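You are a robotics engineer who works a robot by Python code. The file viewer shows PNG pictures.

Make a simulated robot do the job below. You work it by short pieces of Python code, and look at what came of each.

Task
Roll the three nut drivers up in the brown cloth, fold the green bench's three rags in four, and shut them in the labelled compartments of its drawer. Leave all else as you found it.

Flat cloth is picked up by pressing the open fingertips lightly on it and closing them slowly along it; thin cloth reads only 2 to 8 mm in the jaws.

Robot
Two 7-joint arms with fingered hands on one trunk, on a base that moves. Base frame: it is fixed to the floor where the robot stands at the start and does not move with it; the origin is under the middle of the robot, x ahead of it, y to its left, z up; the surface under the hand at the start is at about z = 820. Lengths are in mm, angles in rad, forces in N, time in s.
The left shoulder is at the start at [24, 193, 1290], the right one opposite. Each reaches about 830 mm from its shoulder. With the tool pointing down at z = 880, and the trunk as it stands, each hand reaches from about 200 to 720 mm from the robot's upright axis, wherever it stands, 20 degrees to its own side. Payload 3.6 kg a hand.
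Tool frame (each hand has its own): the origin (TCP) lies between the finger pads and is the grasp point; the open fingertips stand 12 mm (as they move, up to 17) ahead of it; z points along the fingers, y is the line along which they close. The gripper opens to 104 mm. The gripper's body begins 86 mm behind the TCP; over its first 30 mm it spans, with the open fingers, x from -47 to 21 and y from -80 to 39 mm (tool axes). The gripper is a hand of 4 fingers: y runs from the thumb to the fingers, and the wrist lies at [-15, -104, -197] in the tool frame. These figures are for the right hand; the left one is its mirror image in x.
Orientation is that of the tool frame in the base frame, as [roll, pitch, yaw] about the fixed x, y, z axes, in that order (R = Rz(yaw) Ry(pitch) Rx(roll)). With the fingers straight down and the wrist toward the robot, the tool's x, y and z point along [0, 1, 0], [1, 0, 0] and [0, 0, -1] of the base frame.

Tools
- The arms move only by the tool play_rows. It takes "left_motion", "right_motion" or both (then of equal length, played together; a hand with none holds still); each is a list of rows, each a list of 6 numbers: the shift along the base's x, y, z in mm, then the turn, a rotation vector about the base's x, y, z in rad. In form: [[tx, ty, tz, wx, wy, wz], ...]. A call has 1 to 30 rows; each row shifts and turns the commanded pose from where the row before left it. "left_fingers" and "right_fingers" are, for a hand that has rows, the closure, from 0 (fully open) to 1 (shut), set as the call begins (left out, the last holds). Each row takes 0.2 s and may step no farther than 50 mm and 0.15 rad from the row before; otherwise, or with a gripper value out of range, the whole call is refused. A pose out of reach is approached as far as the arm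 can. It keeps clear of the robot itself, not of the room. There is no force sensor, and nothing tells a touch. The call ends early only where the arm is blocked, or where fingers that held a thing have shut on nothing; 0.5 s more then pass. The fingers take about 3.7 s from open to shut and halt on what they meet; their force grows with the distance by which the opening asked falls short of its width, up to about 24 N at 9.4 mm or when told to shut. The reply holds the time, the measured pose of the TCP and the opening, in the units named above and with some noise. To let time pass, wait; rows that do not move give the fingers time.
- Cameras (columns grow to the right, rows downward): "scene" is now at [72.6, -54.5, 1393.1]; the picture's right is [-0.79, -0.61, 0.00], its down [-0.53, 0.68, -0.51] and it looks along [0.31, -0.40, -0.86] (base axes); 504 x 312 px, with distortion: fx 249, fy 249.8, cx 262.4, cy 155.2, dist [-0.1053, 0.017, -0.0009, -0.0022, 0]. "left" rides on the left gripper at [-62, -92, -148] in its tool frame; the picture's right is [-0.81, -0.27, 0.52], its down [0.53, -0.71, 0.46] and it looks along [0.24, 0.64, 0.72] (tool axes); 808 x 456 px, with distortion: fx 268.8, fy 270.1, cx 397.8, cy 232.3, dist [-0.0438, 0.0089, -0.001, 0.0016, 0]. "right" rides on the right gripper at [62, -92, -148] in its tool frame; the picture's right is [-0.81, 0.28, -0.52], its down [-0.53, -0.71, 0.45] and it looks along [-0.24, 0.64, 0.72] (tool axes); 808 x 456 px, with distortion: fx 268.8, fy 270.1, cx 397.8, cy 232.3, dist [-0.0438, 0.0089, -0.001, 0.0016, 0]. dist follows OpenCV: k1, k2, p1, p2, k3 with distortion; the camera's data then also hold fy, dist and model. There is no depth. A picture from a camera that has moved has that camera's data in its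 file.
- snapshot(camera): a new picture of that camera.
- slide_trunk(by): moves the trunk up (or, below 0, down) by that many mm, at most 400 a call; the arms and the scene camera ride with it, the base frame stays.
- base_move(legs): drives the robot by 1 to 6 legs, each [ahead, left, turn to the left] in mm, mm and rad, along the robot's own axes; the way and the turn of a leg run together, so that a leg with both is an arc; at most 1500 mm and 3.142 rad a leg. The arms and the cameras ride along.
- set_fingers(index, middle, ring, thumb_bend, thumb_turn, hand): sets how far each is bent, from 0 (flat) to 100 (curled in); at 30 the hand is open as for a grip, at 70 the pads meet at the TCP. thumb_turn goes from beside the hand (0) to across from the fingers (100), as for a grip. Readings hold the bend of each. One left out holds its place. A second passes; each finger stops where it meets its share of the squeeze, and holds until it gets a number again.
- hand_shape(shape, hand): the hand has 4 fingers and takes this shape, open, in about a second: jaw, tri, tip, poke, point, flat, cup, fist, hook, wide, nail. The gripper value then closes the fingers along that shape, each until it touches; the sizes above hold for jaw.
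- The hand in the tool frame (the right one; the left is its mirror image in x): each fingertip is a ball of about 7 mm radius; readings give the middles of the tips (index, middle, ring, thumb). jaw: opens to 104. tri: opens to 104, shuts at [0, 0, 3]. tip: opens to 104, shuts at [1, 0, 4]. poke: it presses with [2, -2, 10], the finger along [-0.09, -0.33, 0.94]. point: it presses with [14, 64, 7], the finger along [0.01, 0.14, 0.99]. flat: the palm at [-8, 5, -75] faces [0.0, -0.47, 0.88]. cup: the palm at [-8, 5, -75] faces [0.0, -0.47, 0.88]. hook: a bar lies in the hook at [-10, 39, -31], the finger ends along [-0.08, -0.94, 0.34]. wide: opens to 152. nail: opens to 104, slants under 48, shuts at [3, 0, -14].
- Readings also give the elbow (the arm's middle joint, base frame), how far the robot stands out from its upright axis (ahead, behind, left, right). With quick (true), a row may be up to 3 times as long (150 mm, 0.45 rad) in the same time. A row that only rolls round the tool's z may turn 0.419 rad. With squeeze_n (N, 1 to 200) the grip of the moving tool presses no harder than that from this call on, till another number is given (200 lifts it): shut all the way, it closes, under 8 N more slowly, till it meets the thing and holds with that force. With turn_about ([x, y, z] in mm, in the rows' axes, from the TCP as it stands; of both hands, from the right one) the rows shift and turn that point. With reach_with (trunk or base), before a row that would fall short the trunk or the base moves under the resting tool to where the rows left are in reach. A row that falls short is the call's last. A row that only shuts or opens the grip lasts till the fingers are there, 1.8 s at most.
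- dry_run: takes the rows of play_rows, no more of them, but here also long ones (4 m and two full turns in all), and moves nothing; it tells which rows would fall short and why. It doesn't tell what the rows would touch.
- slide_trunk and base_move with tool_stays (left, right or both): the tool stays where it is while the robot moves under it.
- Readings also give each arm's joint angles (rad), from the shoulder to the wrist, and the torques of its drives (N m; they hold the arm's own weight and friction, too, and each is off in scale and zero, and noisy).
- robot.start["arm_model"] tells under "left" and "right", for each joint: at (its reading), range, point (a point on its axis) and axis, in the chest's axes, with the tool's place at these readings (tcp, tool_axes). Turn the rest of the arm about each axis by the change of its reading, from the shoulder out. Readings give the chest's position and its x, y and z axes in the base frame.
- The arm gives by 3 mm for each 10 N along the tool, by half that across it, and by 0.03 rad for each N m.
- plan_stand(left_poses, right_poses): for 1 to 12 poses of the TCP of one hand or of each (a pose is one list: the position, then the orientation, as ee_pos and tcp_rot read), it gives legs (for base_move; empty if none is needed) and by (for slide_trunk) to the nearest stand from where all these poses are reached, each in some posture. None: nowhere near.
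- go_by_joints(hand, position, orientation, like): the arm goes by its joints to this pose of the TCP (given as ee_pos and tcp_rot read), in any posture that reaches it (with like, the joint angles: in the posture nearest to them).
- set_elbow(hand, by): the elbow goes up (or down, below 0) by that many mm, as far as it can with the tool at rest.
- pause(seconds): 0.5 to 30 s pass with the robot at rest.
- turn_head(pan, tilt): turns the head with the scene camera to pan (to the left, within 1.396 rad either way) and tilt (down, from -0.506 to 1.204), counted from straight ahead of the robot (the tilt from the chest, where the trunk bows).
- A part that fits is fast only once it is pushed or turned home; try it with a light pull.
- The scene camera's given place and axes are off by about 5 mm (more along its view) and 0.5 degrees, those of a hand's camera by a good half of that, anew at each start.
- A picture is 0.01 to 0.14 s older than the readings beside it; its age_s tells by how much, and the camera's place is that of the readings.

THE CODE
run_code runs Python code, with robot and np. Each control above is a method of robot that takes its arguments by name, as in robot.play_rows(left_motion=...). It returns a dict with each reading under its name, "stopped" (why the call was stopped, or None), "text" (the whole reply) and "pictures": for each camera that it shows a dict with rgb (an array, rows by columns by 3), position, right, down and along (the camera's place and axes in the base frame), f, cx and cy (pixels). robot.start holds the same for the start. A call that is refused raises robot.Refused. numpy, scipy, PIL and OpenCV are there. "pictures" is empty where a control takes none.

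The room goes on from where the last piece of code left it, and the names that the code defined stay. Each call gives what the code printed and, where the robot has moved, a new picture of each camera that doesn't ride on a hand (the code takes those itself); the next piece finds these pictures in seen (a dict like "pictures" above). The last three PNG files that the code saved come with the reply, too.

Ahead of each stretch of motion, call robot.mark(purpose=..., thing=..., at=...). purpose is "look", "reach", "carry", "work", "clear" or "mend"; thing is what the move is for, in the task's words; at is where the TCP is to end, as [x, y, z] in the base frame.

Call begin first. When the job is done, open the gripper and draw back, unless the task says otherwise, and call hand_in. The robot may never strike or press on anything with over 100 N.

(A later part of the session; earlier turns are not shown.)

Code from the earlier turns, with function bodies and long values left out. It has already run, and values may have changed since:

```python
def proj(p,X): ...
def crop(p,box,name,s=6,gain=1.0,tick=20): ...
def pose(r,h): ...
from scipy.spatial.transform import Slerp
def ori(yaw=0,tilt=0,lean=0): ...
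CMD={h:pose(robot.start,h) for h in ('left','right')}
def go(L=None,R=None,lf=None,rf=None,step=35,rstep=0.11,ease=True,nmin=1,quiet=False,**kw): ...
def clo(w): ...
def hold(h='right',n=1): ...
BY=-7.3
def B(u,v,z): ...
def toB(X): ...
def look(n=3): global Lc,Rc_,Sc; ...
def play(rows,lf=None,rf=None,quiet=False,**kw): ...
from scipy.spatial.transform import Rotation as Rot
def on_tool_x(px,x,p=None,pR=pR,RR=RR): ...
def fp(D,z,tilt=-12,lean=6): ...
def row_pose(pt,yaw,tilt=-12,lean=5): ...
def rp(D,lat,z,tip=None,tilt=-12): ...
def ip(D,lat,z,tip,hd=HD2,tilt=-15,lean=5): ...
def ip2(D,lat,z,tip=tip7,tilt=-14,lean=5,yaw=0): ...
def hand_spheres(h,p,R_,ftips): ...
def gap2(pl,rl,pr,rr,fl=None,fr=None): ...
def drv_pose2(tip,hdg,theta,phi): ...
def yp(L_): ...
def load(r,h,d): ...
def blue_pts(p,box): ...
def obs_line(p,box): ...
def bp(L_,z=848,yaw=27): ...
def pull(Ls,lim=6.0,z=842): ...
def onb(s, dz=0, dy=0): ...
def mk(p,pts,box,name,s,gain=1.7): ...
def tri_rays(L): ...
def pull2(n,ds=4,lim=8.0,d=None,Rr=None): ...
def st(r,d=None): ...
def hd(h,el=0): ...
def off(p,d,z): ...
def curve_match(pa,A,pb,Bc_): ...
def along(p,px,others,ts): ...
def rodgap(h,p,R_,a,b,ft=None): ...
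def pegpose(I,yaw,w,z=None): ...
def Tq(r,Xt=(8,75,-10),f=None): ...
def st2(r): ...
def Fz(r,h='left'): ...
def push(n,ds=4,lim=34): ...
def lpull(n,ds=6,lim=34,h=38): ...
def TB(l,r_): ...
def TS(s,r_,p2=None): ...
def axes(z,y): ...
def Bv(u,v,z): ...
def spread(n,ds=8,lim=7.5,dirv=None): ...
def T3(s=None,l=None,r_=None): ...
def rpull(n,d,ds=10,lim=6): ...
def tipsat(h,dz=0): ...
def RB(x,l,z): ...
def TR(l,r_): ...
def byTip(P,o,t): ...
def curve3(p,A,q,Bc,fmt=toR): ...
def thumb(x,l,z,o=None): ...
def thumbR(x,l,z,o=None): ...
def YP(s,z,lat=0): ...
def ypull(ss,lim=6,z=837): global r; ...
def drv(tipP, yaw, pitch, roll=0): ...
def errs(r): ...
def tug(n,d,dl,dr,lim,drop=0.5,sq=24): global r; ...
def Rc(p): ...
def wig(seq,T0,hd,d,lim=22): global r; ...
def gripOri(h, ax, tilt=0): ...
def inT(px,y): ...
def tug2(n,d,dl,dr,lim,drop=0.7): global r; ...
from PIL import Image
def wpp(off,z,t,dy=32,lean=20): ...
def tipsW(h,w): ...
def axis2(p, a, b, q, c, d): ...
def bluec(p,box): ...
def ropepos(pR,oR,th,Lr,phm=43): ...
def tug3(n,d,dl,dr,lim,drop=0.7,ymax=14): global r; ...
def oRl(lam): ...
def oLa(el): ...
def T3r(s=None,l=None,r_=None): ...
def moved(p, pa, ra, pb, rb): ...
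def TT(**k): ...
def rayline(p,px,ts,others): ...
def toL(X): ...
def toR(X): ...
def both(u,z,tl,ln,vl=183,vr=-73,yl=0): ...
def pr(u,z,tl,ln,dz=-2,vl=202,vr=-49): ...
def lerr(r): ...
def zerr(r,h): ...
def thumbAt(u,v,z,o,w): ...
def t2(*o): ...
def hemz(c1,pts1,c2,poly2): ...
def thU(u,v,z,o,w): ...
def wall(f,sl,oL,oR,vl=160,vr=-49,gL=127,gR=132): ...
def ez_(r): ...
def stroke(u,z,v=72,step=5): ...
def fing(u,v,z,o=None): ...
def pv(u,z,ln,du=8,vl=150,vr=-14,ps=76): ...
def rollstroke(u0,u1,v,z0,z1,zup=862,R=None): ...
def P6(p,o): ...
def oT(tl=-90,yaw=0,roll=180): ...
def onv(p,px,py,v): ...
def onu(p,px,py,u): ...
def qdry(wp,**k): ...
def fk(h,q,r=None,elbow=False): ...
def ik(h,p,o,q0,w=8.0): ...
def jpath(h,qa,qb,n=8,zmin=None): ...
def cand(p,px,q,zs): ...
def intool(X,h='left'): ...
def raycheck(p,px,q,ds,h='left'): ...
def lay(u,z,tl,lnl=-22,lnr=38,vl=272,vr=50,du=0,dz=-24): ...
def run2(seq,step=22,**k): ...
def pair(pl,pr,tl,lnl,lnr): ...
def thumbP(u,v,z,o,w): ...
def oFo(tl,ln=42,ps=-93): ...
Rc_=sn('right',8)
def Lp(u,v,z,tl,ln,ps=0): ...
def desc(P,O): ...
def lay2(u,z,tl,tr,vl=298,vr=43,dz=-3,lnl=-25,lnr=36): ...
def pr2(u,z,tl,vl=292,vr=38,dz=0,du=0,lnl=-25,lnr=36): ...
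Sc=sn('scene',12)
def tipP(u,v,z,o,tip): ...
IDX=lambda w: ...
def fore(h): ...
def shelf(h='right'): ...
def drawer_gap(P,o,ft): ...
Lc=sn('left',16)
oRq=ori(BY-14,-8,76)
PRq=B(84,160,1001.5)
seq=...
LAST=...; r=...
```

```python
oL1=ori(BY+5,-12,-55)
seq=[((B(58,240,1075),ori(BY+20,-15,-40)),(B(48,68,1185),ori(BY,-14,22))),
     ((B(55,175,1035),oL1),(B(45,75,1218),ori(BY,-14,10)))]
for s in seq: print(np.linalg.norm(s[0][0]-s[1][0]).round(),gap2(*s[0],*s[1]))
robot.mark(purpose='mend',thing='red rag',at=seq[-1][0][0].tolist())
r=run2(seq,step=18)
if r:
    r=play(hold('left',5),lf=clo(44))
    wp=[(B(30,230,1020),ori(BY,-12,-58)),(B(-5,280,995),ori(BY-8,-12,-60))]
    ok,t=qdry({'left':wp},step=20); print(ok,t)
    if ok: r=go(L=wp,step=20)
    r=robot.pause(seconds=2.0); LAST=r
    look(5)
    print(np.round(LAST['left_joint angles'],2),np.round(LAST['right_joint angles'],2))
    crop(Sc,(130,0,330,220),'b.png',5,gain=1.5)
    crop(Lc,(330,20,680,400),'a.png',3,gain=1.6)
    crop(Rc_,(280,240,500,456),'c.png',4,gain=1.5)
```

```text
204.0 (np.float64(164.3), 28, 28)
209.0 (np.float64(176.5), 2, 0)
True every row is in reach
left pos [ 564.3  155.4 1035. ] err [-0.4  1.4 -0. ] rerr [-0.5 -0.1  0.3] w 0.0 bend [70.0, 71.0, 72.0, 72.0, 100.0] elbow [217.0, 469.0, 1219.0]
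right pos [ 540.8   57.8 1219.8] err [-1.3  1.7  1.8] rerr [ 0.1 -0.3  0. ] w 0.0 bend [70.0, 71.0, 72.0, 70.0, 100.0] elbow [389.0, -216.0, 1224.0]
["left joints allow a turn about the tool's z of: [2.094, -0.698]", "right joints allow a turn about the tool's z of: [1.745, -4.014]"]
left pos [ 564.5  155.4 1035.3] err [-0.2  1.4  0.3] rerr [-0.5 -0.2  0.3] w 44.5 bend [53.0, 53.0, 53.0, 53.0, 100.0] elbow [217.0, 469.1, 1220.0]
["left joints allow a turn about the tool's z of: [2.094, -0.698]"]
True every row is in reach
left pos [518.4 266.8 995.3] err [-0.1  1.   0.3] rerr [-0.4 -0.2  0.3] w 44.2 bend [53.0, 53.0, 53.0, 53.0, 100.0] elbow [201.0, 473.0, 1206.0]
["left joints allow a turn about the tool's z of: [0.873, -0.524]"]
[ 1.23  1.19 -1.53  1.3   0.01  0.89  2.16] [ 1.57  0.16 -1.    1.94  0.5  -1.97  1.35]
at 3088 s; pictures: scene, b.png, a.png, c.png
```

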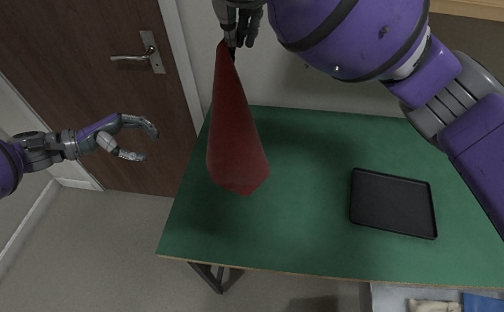

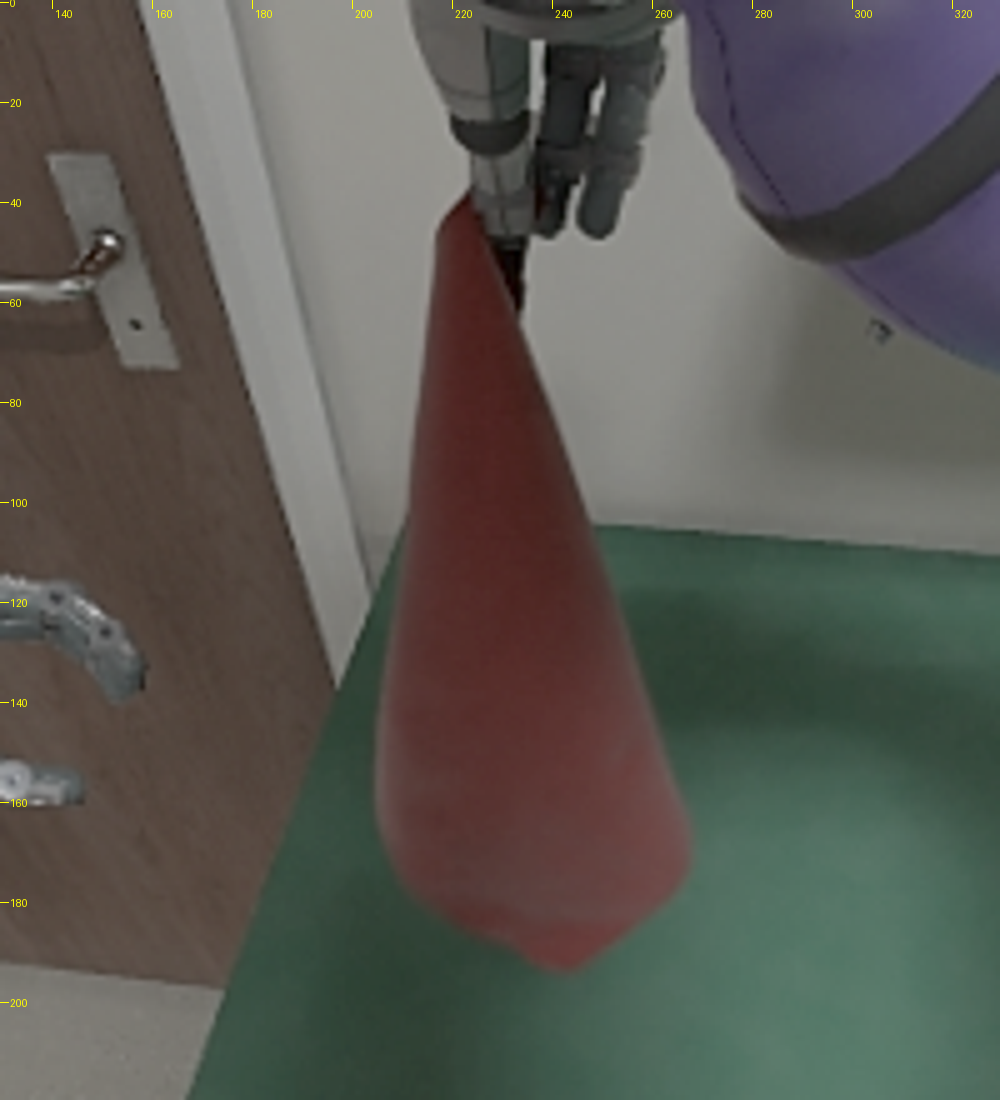

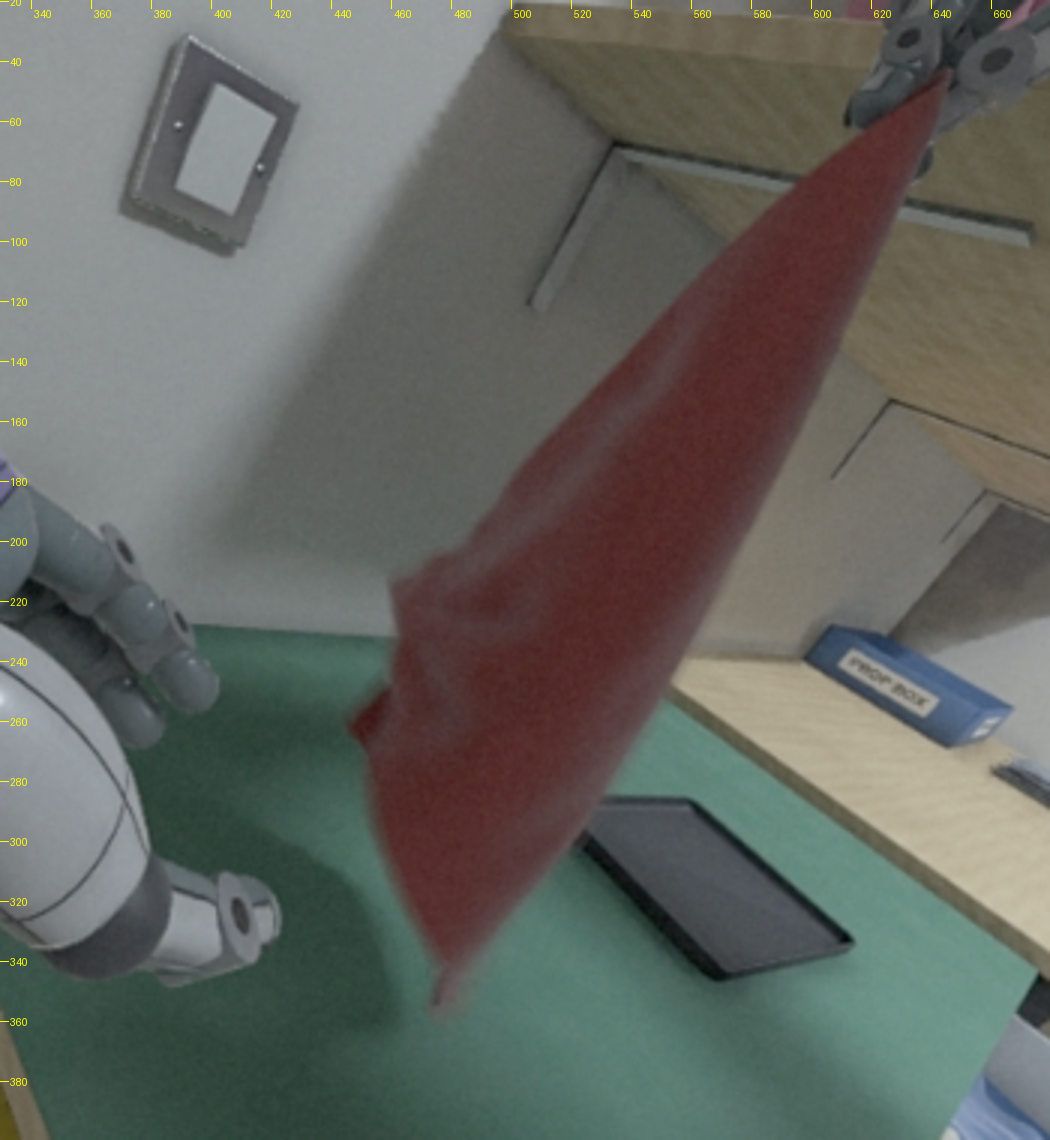

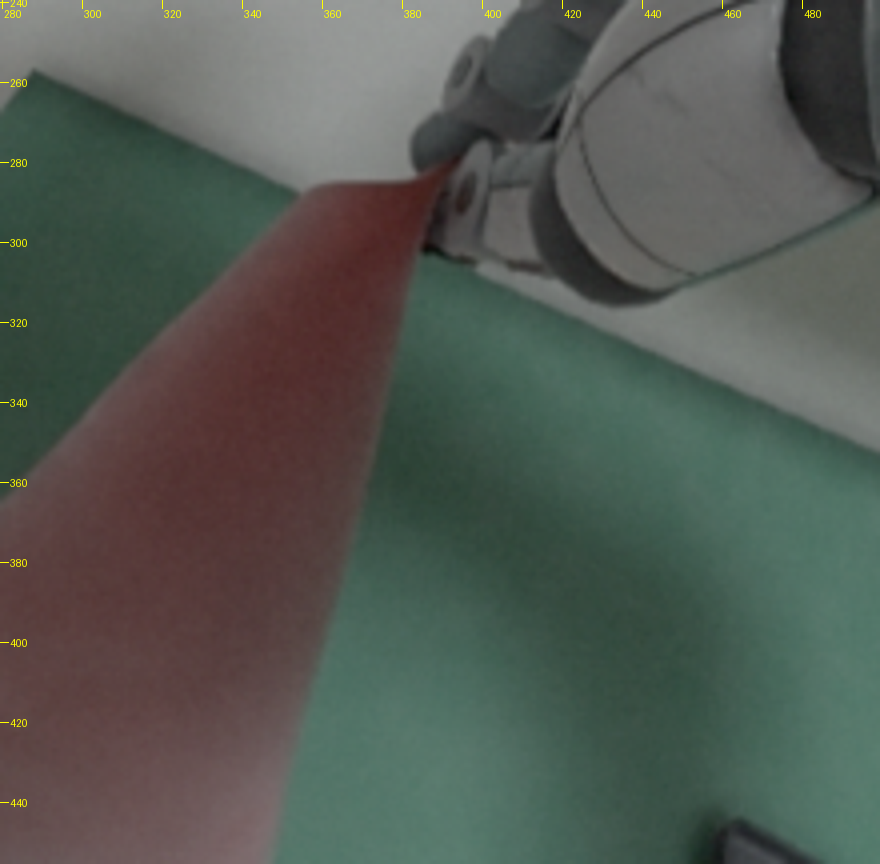

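```python
raycheck(Lc,(460,213),Sc,[280,310,340,370,400])
o=ori(BY+88,-15,6); P=B(-20,85,1222)
ok,t=qdry({'right':[(P,o)]},step=20,rstep=0.06); print(ok,t)
for f in np.linspace(0,1,5):
    oo=Slerp([0,1],Rot.concatenate([CMD['right'][1],o]))(f); pp=CMD['right'][0]*(1-f)+P*f
    print(toB(pp+oo.apply([-15,-104,-197])).round())
if ok:
    robot.mark(purpose='work',thing='red rag',at=P.tolist())
    r=go(R=[(P,o)],step=20,rstep=0.06)
    print(shelf().min())
    r=robot.pause(seconds=2.0); LAST=r
    look(5)
    crop(Sc,(150,0,330,220),'b.png',5,gain=1.5)
    crop(Lc,(380,100,680,400),'a.png',4,gain=1.6)
    crop(Rc_,(200,240,460,456),'c.png',4,gain=1.5)
```

```text
280 [  53.  179. 1029.] [195. 119.] d 216 tool [-62.  76.  72.]
   310 [  71.  156. 1021.] [208. 117.] d 215 tool [-61.  95.  96.]
   340 [  88.  133. 1013.] [220. 115.] d 217 tool [-61. 113. 120.]
   370 [ 106.  110. 1005.] [232. 113.] d 224 tool [-60. 131. 144.]
   400 [123.  87. 997.] [243. 112.] d 235 tool [-60. 150. 167.]
True every row is in reach
[-102.   26. 1379.]
[ -93.  -21. 1378.]
[ -67.  -56. 1379.]
[ -30.  -72. 1380.]
[  10.  -67. 1383.]
right pos [ 477.4   74.7 1222.6] err [-1.5  0.4  0.6] rerr [ 0.2 -0.   0. ] w 0.0 bend [70.0, 71.0, 72.0, 70.0, 100.0] elbow [374.0, -280.0, 1207.0]
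["right joints allow a turn about the tool's z of: [3.665, -2.443]"]
66.0
at 3101 s; pictures: scene, b.png, a.png, c.png
```

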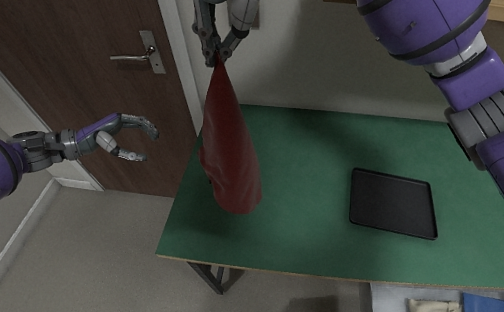

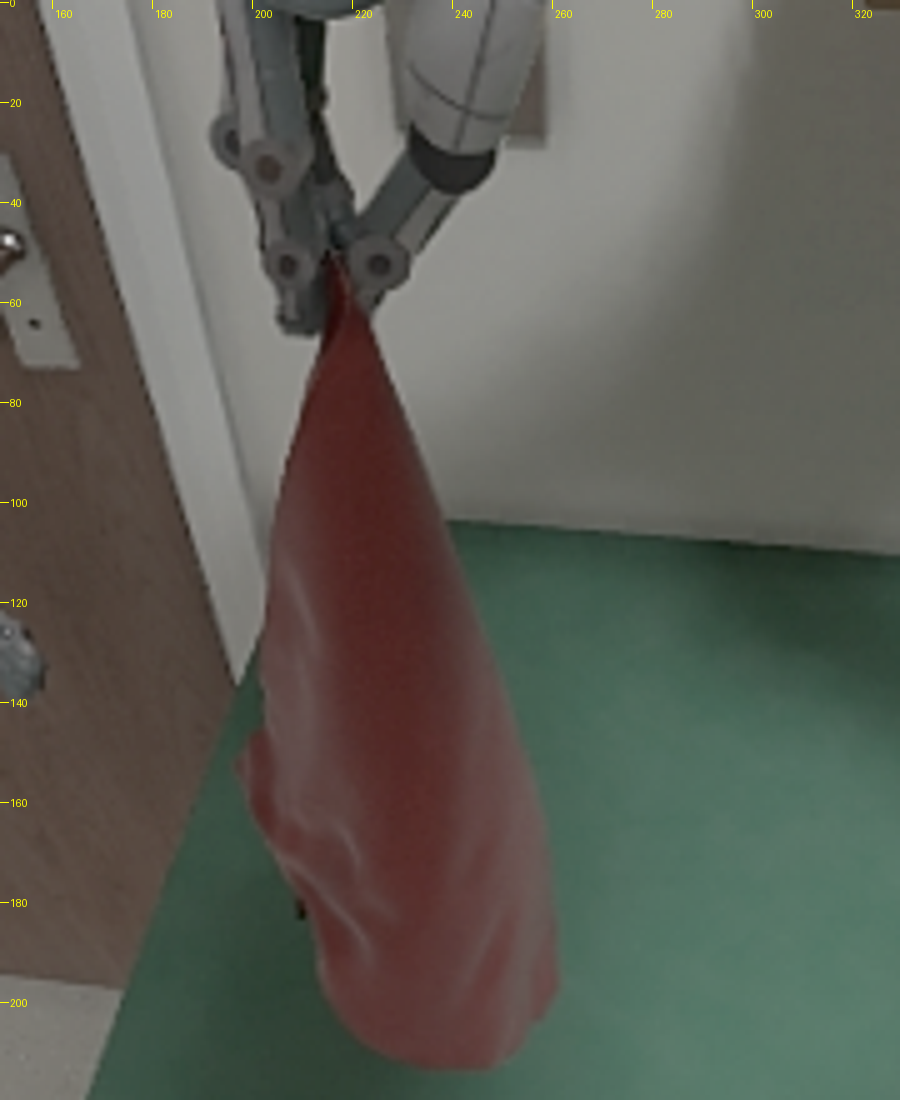

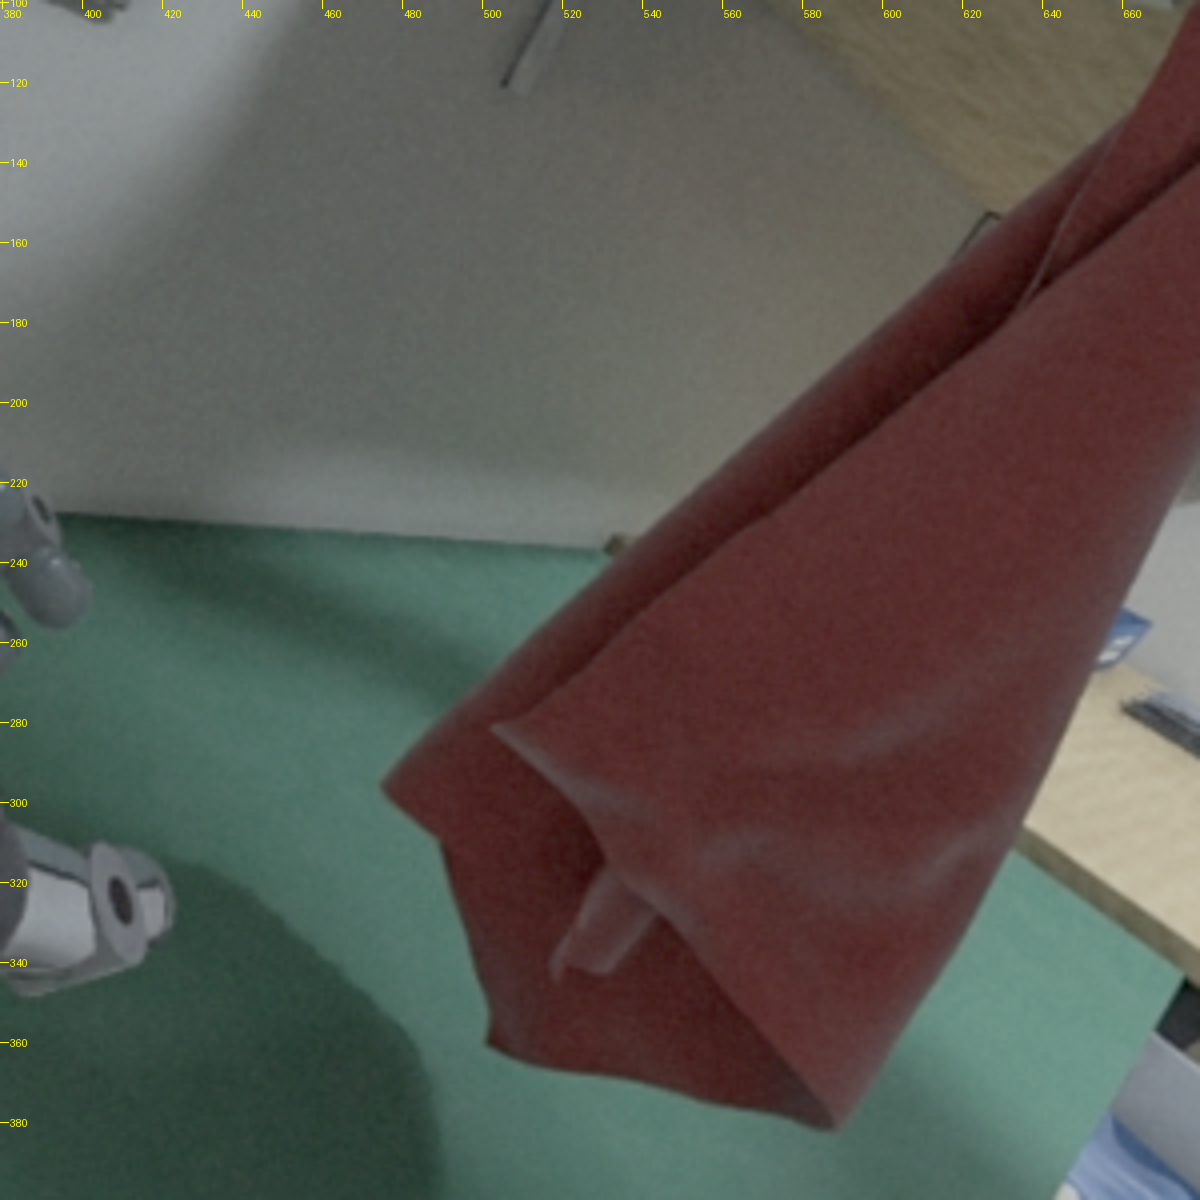

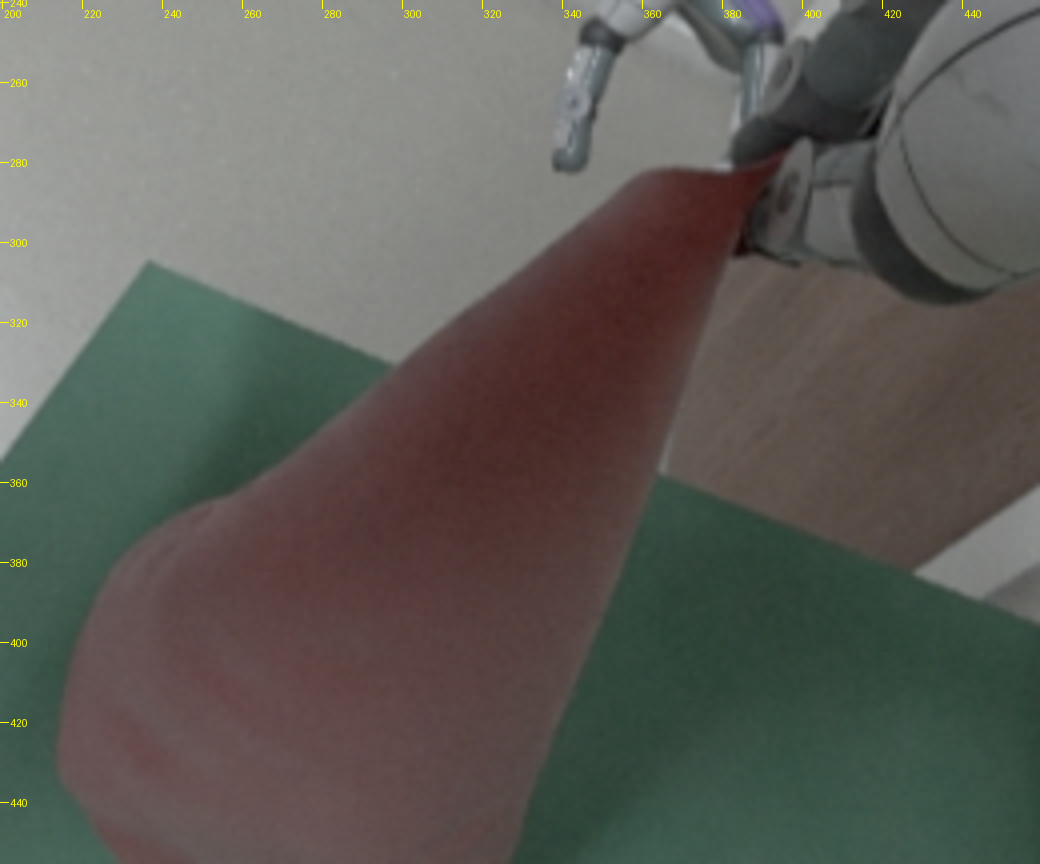

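```python
import time
look(4)
Image.fromarray(Lc['rgb']).resize((1616,912),Image.BICUBIC).save('l.png')
Image.fromarray(Sc['rgb']).resize((1512,936),Image.BICUBIC).save('s.png')
Image.fromarray(Rc_['rgb']).resize((1616,912),Image.BICUBIC).save('r.png')
print(t2((Lc,(503,281)),(Sc,(197,153))))
print(desc(*pose(LAST,'left')),desc(*pose(LAST,'right')),LAST['right_opening'] if 'right_opening' in LAST else [k for k in LAST])
```

```text
(array([-15., 160., 998.]), array([0.4, 0.4]))
(array([ -5., 281., 995.]), array([ -8., -12., -60.])) (array([ -21.,   85., 1223.]), array([ 88., -15.,   6.])) ['stopped', 'text', 'clock', 'left_ee_pos', 'left_tcp_rot', 'left_gripper_width', 'left_shape', 'left_bend', 'left_fingertips', 'left_joint angles', 'left_joint torques', 'left_elbow', 'right_ee_pos', 'right_tcp_rot', 'right_gripper_width', 'right_shape', 'right_bend', 'right_fingertips', 'right_joint angles', 'right_joint torques', 'right_elbow', 'trunk travel left (down, up)', 'robot x, y, heading', 'stands out', 'chest position', 'chest axes', 'head pan, tilt', 'pictures']
at 3101 s; pictures: l.png, s.png, r.png
```

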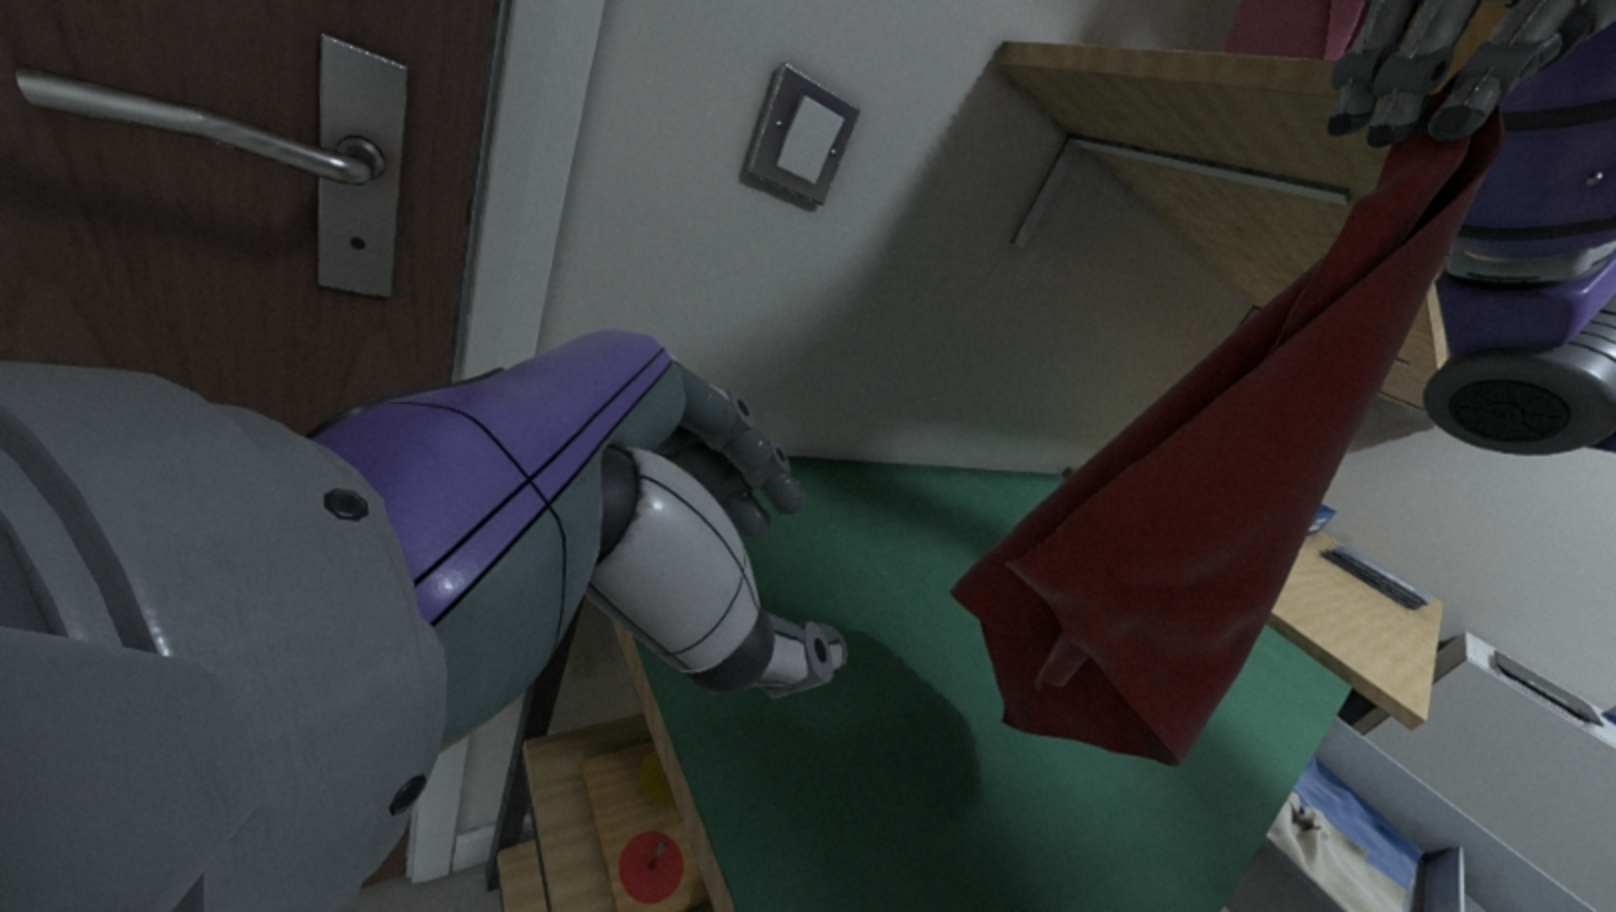

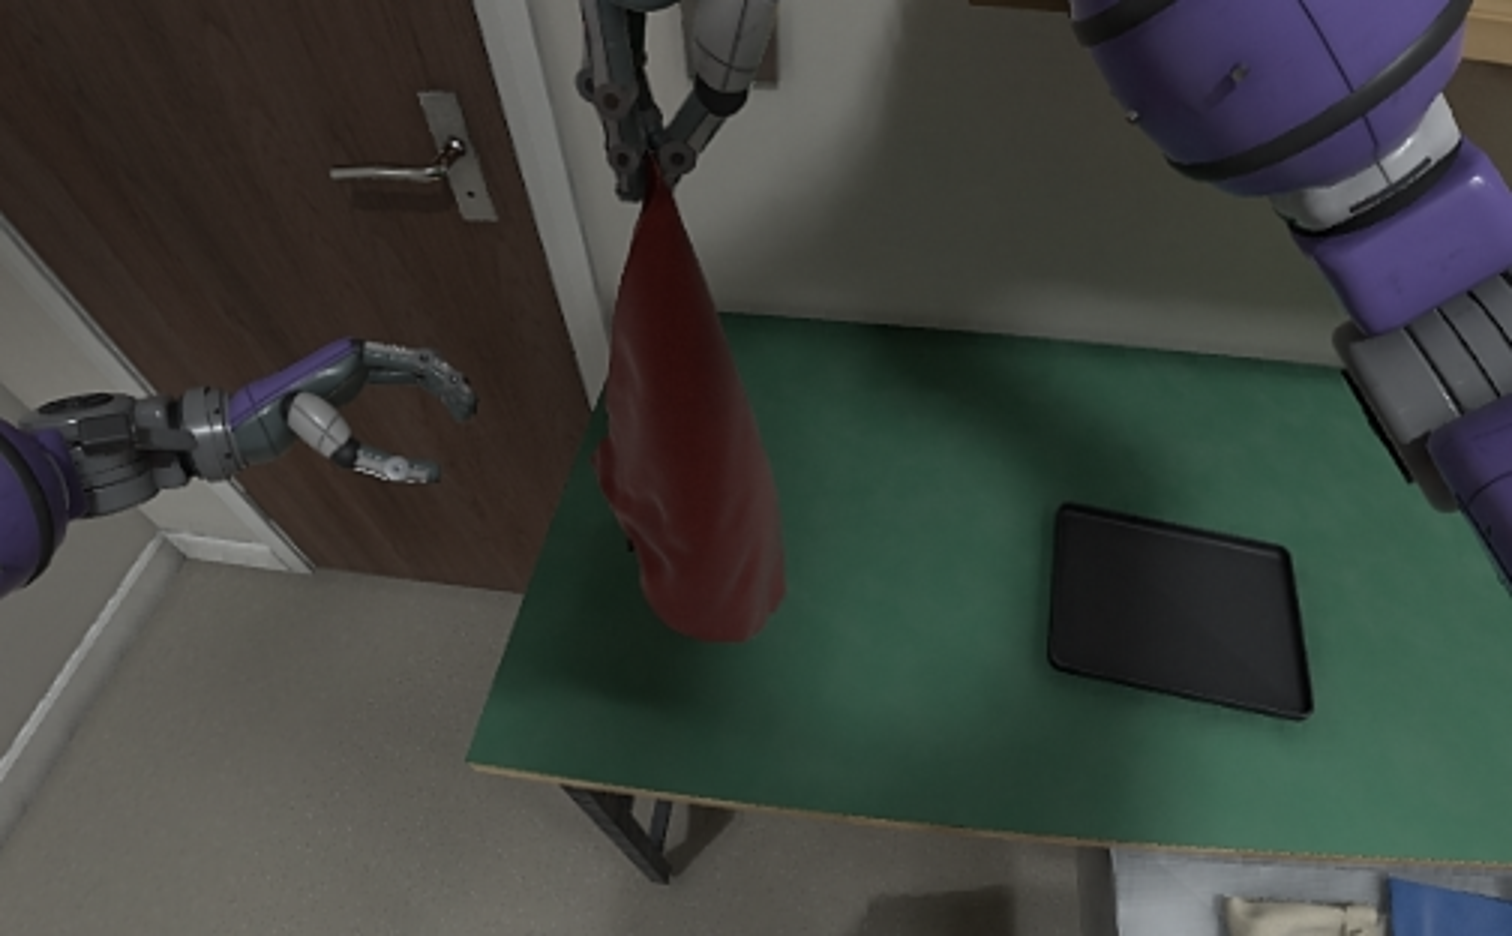

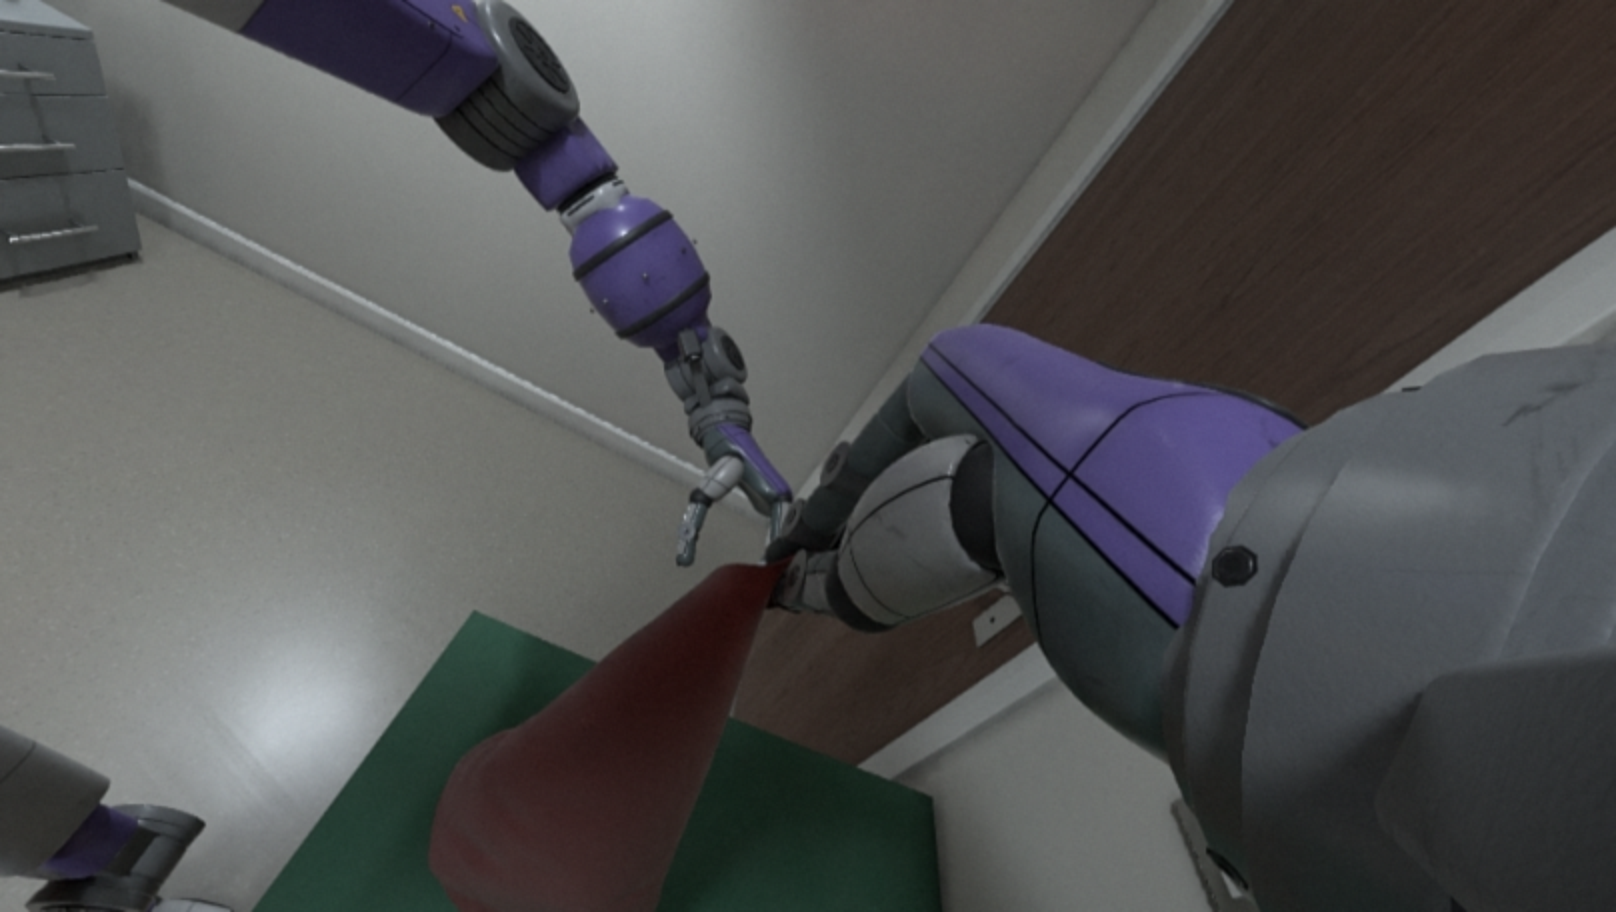

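```python
crop(Lc,(460,220,620,400),'a.png',6,1.8)
crop(Sc,(180,100,280,230),'b.png',8,1.8)
for px in [(503,281),(520,270),(545,250),(580,222),(515,295),(528,308),(533,320),(548,329),(570,360),(588,381),(476,297),(490,310),(502,360),(518,343)]:
    print(px,[ (int(v),onv(Lc,*px,v).round()[[0,2]].tolist(),proj(Sc,B(*onv(Lc,*px,v))).round().tolist()) for v in (160,145,130,110)])
```

```text
(503, 281) [(160, [-15.0, 998.0], [197.0, 153.0]), (145, [-9.0, 991.0], [205.0, 153.0]), (130, [-3.0, 984.0], [213.0, 154.0]), (110, [5.0, 975.0], [224.0, 154.0])]
(520, 270) [(160, [-22.0, 1017.0], [194.0, 149.0]), (145, [-16.0, 1011.0], [202.0, 149.0]), (130, [-10.0, 1006.0], [211.0, 150.0]), (110, [-3.0, 998.0], [221.0, 150.0])]
(545, 250) [(160, [-29.0, 1045.0], [190.0, 143.0]), (145, [-23.0, 1041.0], [198.0, 143.0]), (130, [-18.0, 1037.0], [207.0, 143.0]), (110, [-11.0, 1032.0], [218.0, 143.0])]
(580, 222) [(160, [-37.0, 1078.0], [184.0, 134.0]), (145, [-32.0, 1076.0], [193.0, 133.0]), (130, [-27.0, 1074.0], [202.0, 133.0]), (110, [-21.0, 1072.0], [213.0, 132.0])]
(515, 295) [(160, [-32.0, 996.0], [195.0, 159.0]), (145, [-26.0, 989.0], [203.0, 160.0]), (130, [-21.0, 982.0], [211.0, 161.0]), (110, [-14.0, 973.0], [222.0, 162.0])]
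(528, 308) [(160, [-47.0, 996.0], [192.0, 165.0]), (145, [-43.0, 989.0], [201.0, 167.0]), (130, [-39.0, 982.0], [209.0, 168.0]), (110, [-33.0, 972.0], [220.0, 169.0])]
(533, 320) [(160, [-56.0, 991.0], [192.0, 170.0]), (145, [-52.0, 983.0], [200.0, 172.0]), (130, [-49.0, 976.0], [208.0, 173.0]), (110, [-44.0, 966.0], [219.0, 175.0])]
(548, 329) [(160, [-69.0, 994.0], [189.0, 175.0]), (145, [-66.0, 987.0], [198.0, 176.0]), (130, [-63.0, 980.0], [206.0, 178.0]), (110, [-60.0, 971.0], [217.0, 180.0])]
(570, 360) [(160, [-94.0, 988.0], [186.0, 187.0]), (145, [-93.0, 981.0], [194.0, 189.0]), (130, [-91.0, 973.0], [203.0, 192.0]), (110, [-90.0, 963.0], [213.0, 195.0])]
(588, 381) [(160, [-110.0, 986.0], [184.0, 195.0]), (145, [-110.0, 979.0], [192.0, 198.0]), (130, [-110.0, 971.0], [200.0, 201.0]), (110, [-110.0, 961.0], [211.0, 204.0])]
(476, 297) [(160, [-3.0, 965.0], [202.0, 158.0]), (145, [5.0, 956.0], [210.0, 158.0]), (130, [12.0, 947.0], [217.0, 159.0]), (110, [21.0, 935.0], [227.0, 160.0])]
(490, 310) [(160, [-22.0, 966.0], [199.0, 164.0]), (145, [-16.0, 957.0], [207.0, 165.0]), (130, [-10.0, 949.0], [215.0, 166.0]), (110, [-2.0, 937.0], [225.0, 167.0])]
(502, 360) [(160, [-58.0, 939.0], [197.0, 185.0]), (145, [-55.0, 929.0], [205.0, 187.0]), (130, [-52.0, 918.0], [212.0, 189.0]), (110, [-47.0, 904.0], [222.0, 191.0])]
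(518, 343) [(160, [-59.0, 964.0], [194.0, 179.0]), (145, [-56.0, 955.0], [202.0, 181.0]), (130, [-52.0, 946.0], [210.0, 182.0]), (110, [-48.0, 934.0], [220.0, 185.0])]
at 3101 s; pictures: a.png, b.png
```

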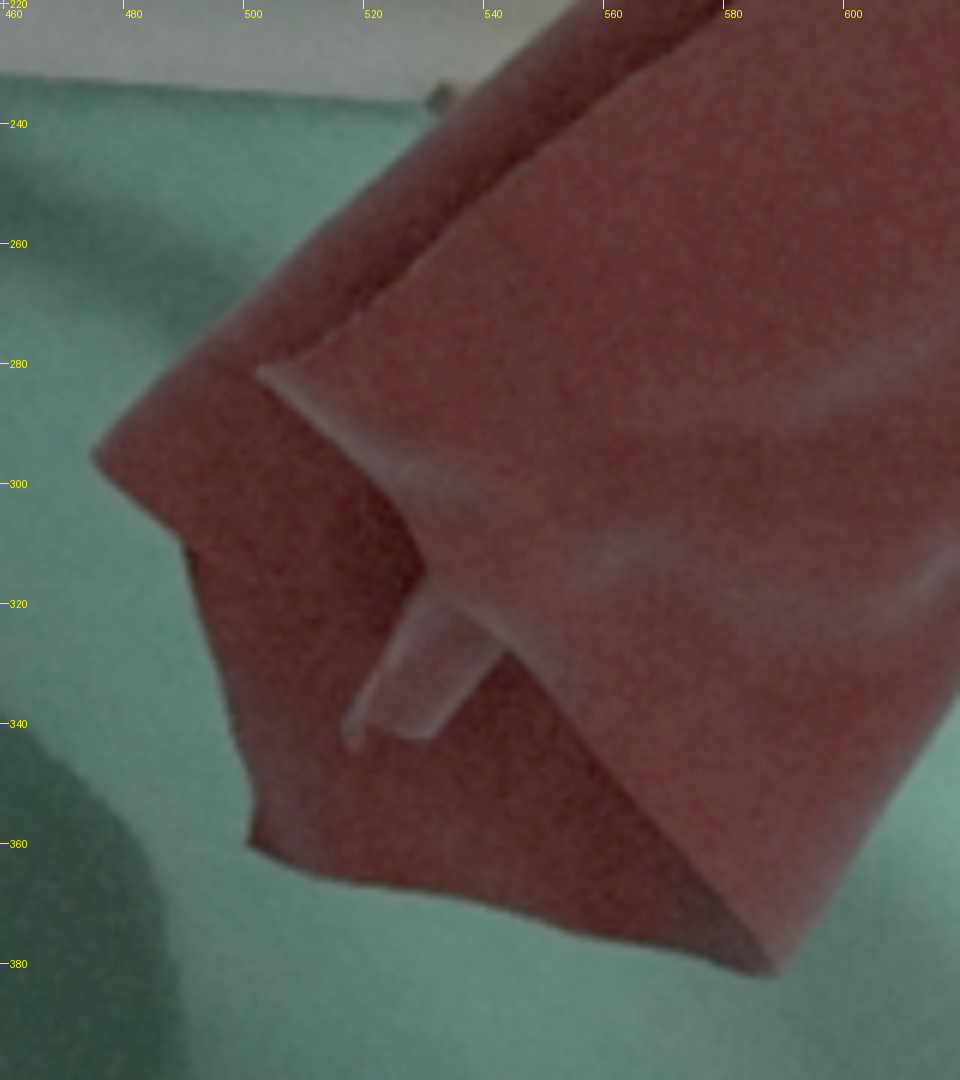

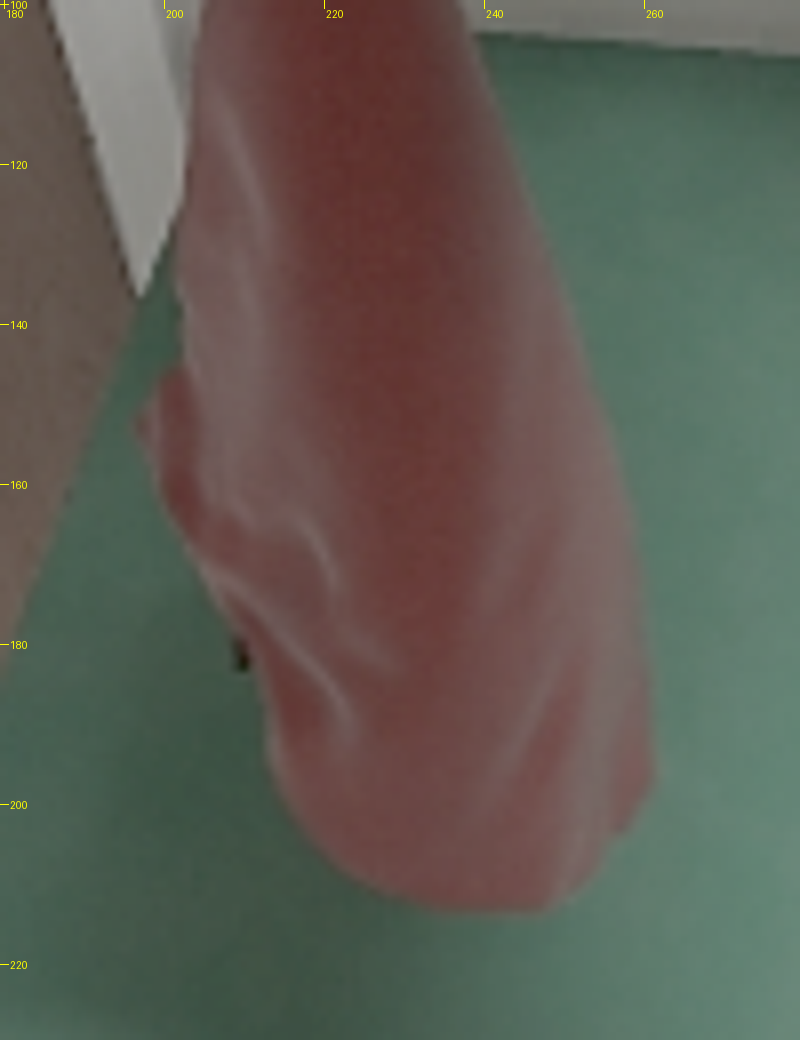

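```python
oP=ori(BY-28,-6,-66)
G=B(-27,143,1003)
pre=G-oP.apply([0,0,48])
print(toB(pre).round(), [ (toB(G+oP.apply(e))-toB(G)).round(2) for e in np.eye(3)])
ok,t=qdry({'left':[(pre,oP),(G,oP)]},step=25); print(ok,t)
if ok:
    robot.mark(purpose='reach',thing='red rag',at=G.tolist())
    go(L=[(pre,oP)],step=25)
    look(4)
    print(LAST['left_joint angles'],fore('left'),shelf('right').min())
    for X in [B(-15,160,998),G]: print(proj(Lc,X).round(),proj(Sc,X).round())
    crop(Lc,(360,180,620,420),'a.png',4,1.8)
    crop(Sc,(140,90,280,230),'b.png',7,1.8)
```

```text
[  -8.  183. 1022.] [array([ 0.28,  0.31, -0.91]), array([ 0.88, -0.47,  0.1 ]), array([-0.39, -0.83, -0.4 ])]
True every row is in reach
left pos [ 502.9  171.  1022.6] err [-0.1  1.4  0.2] rerr [-0.   0.3  0.3] w 44.2 bend [53.0, 53.0, 53.0, 53.0, 100.0] elbow [263.0, 436.0, 1203.0]
["left joints allow a turn about the tool's z of: [0.873, -0.524]"]
[1.407, 0.979, -1.616, 1.253, -0.188, 1.101, 2.436] 295 66.0
[401. 301.] [197. 152.]
[425. 302.] [203. 156.]
at 3103 s; pictures: scene, a.png, b.png
```

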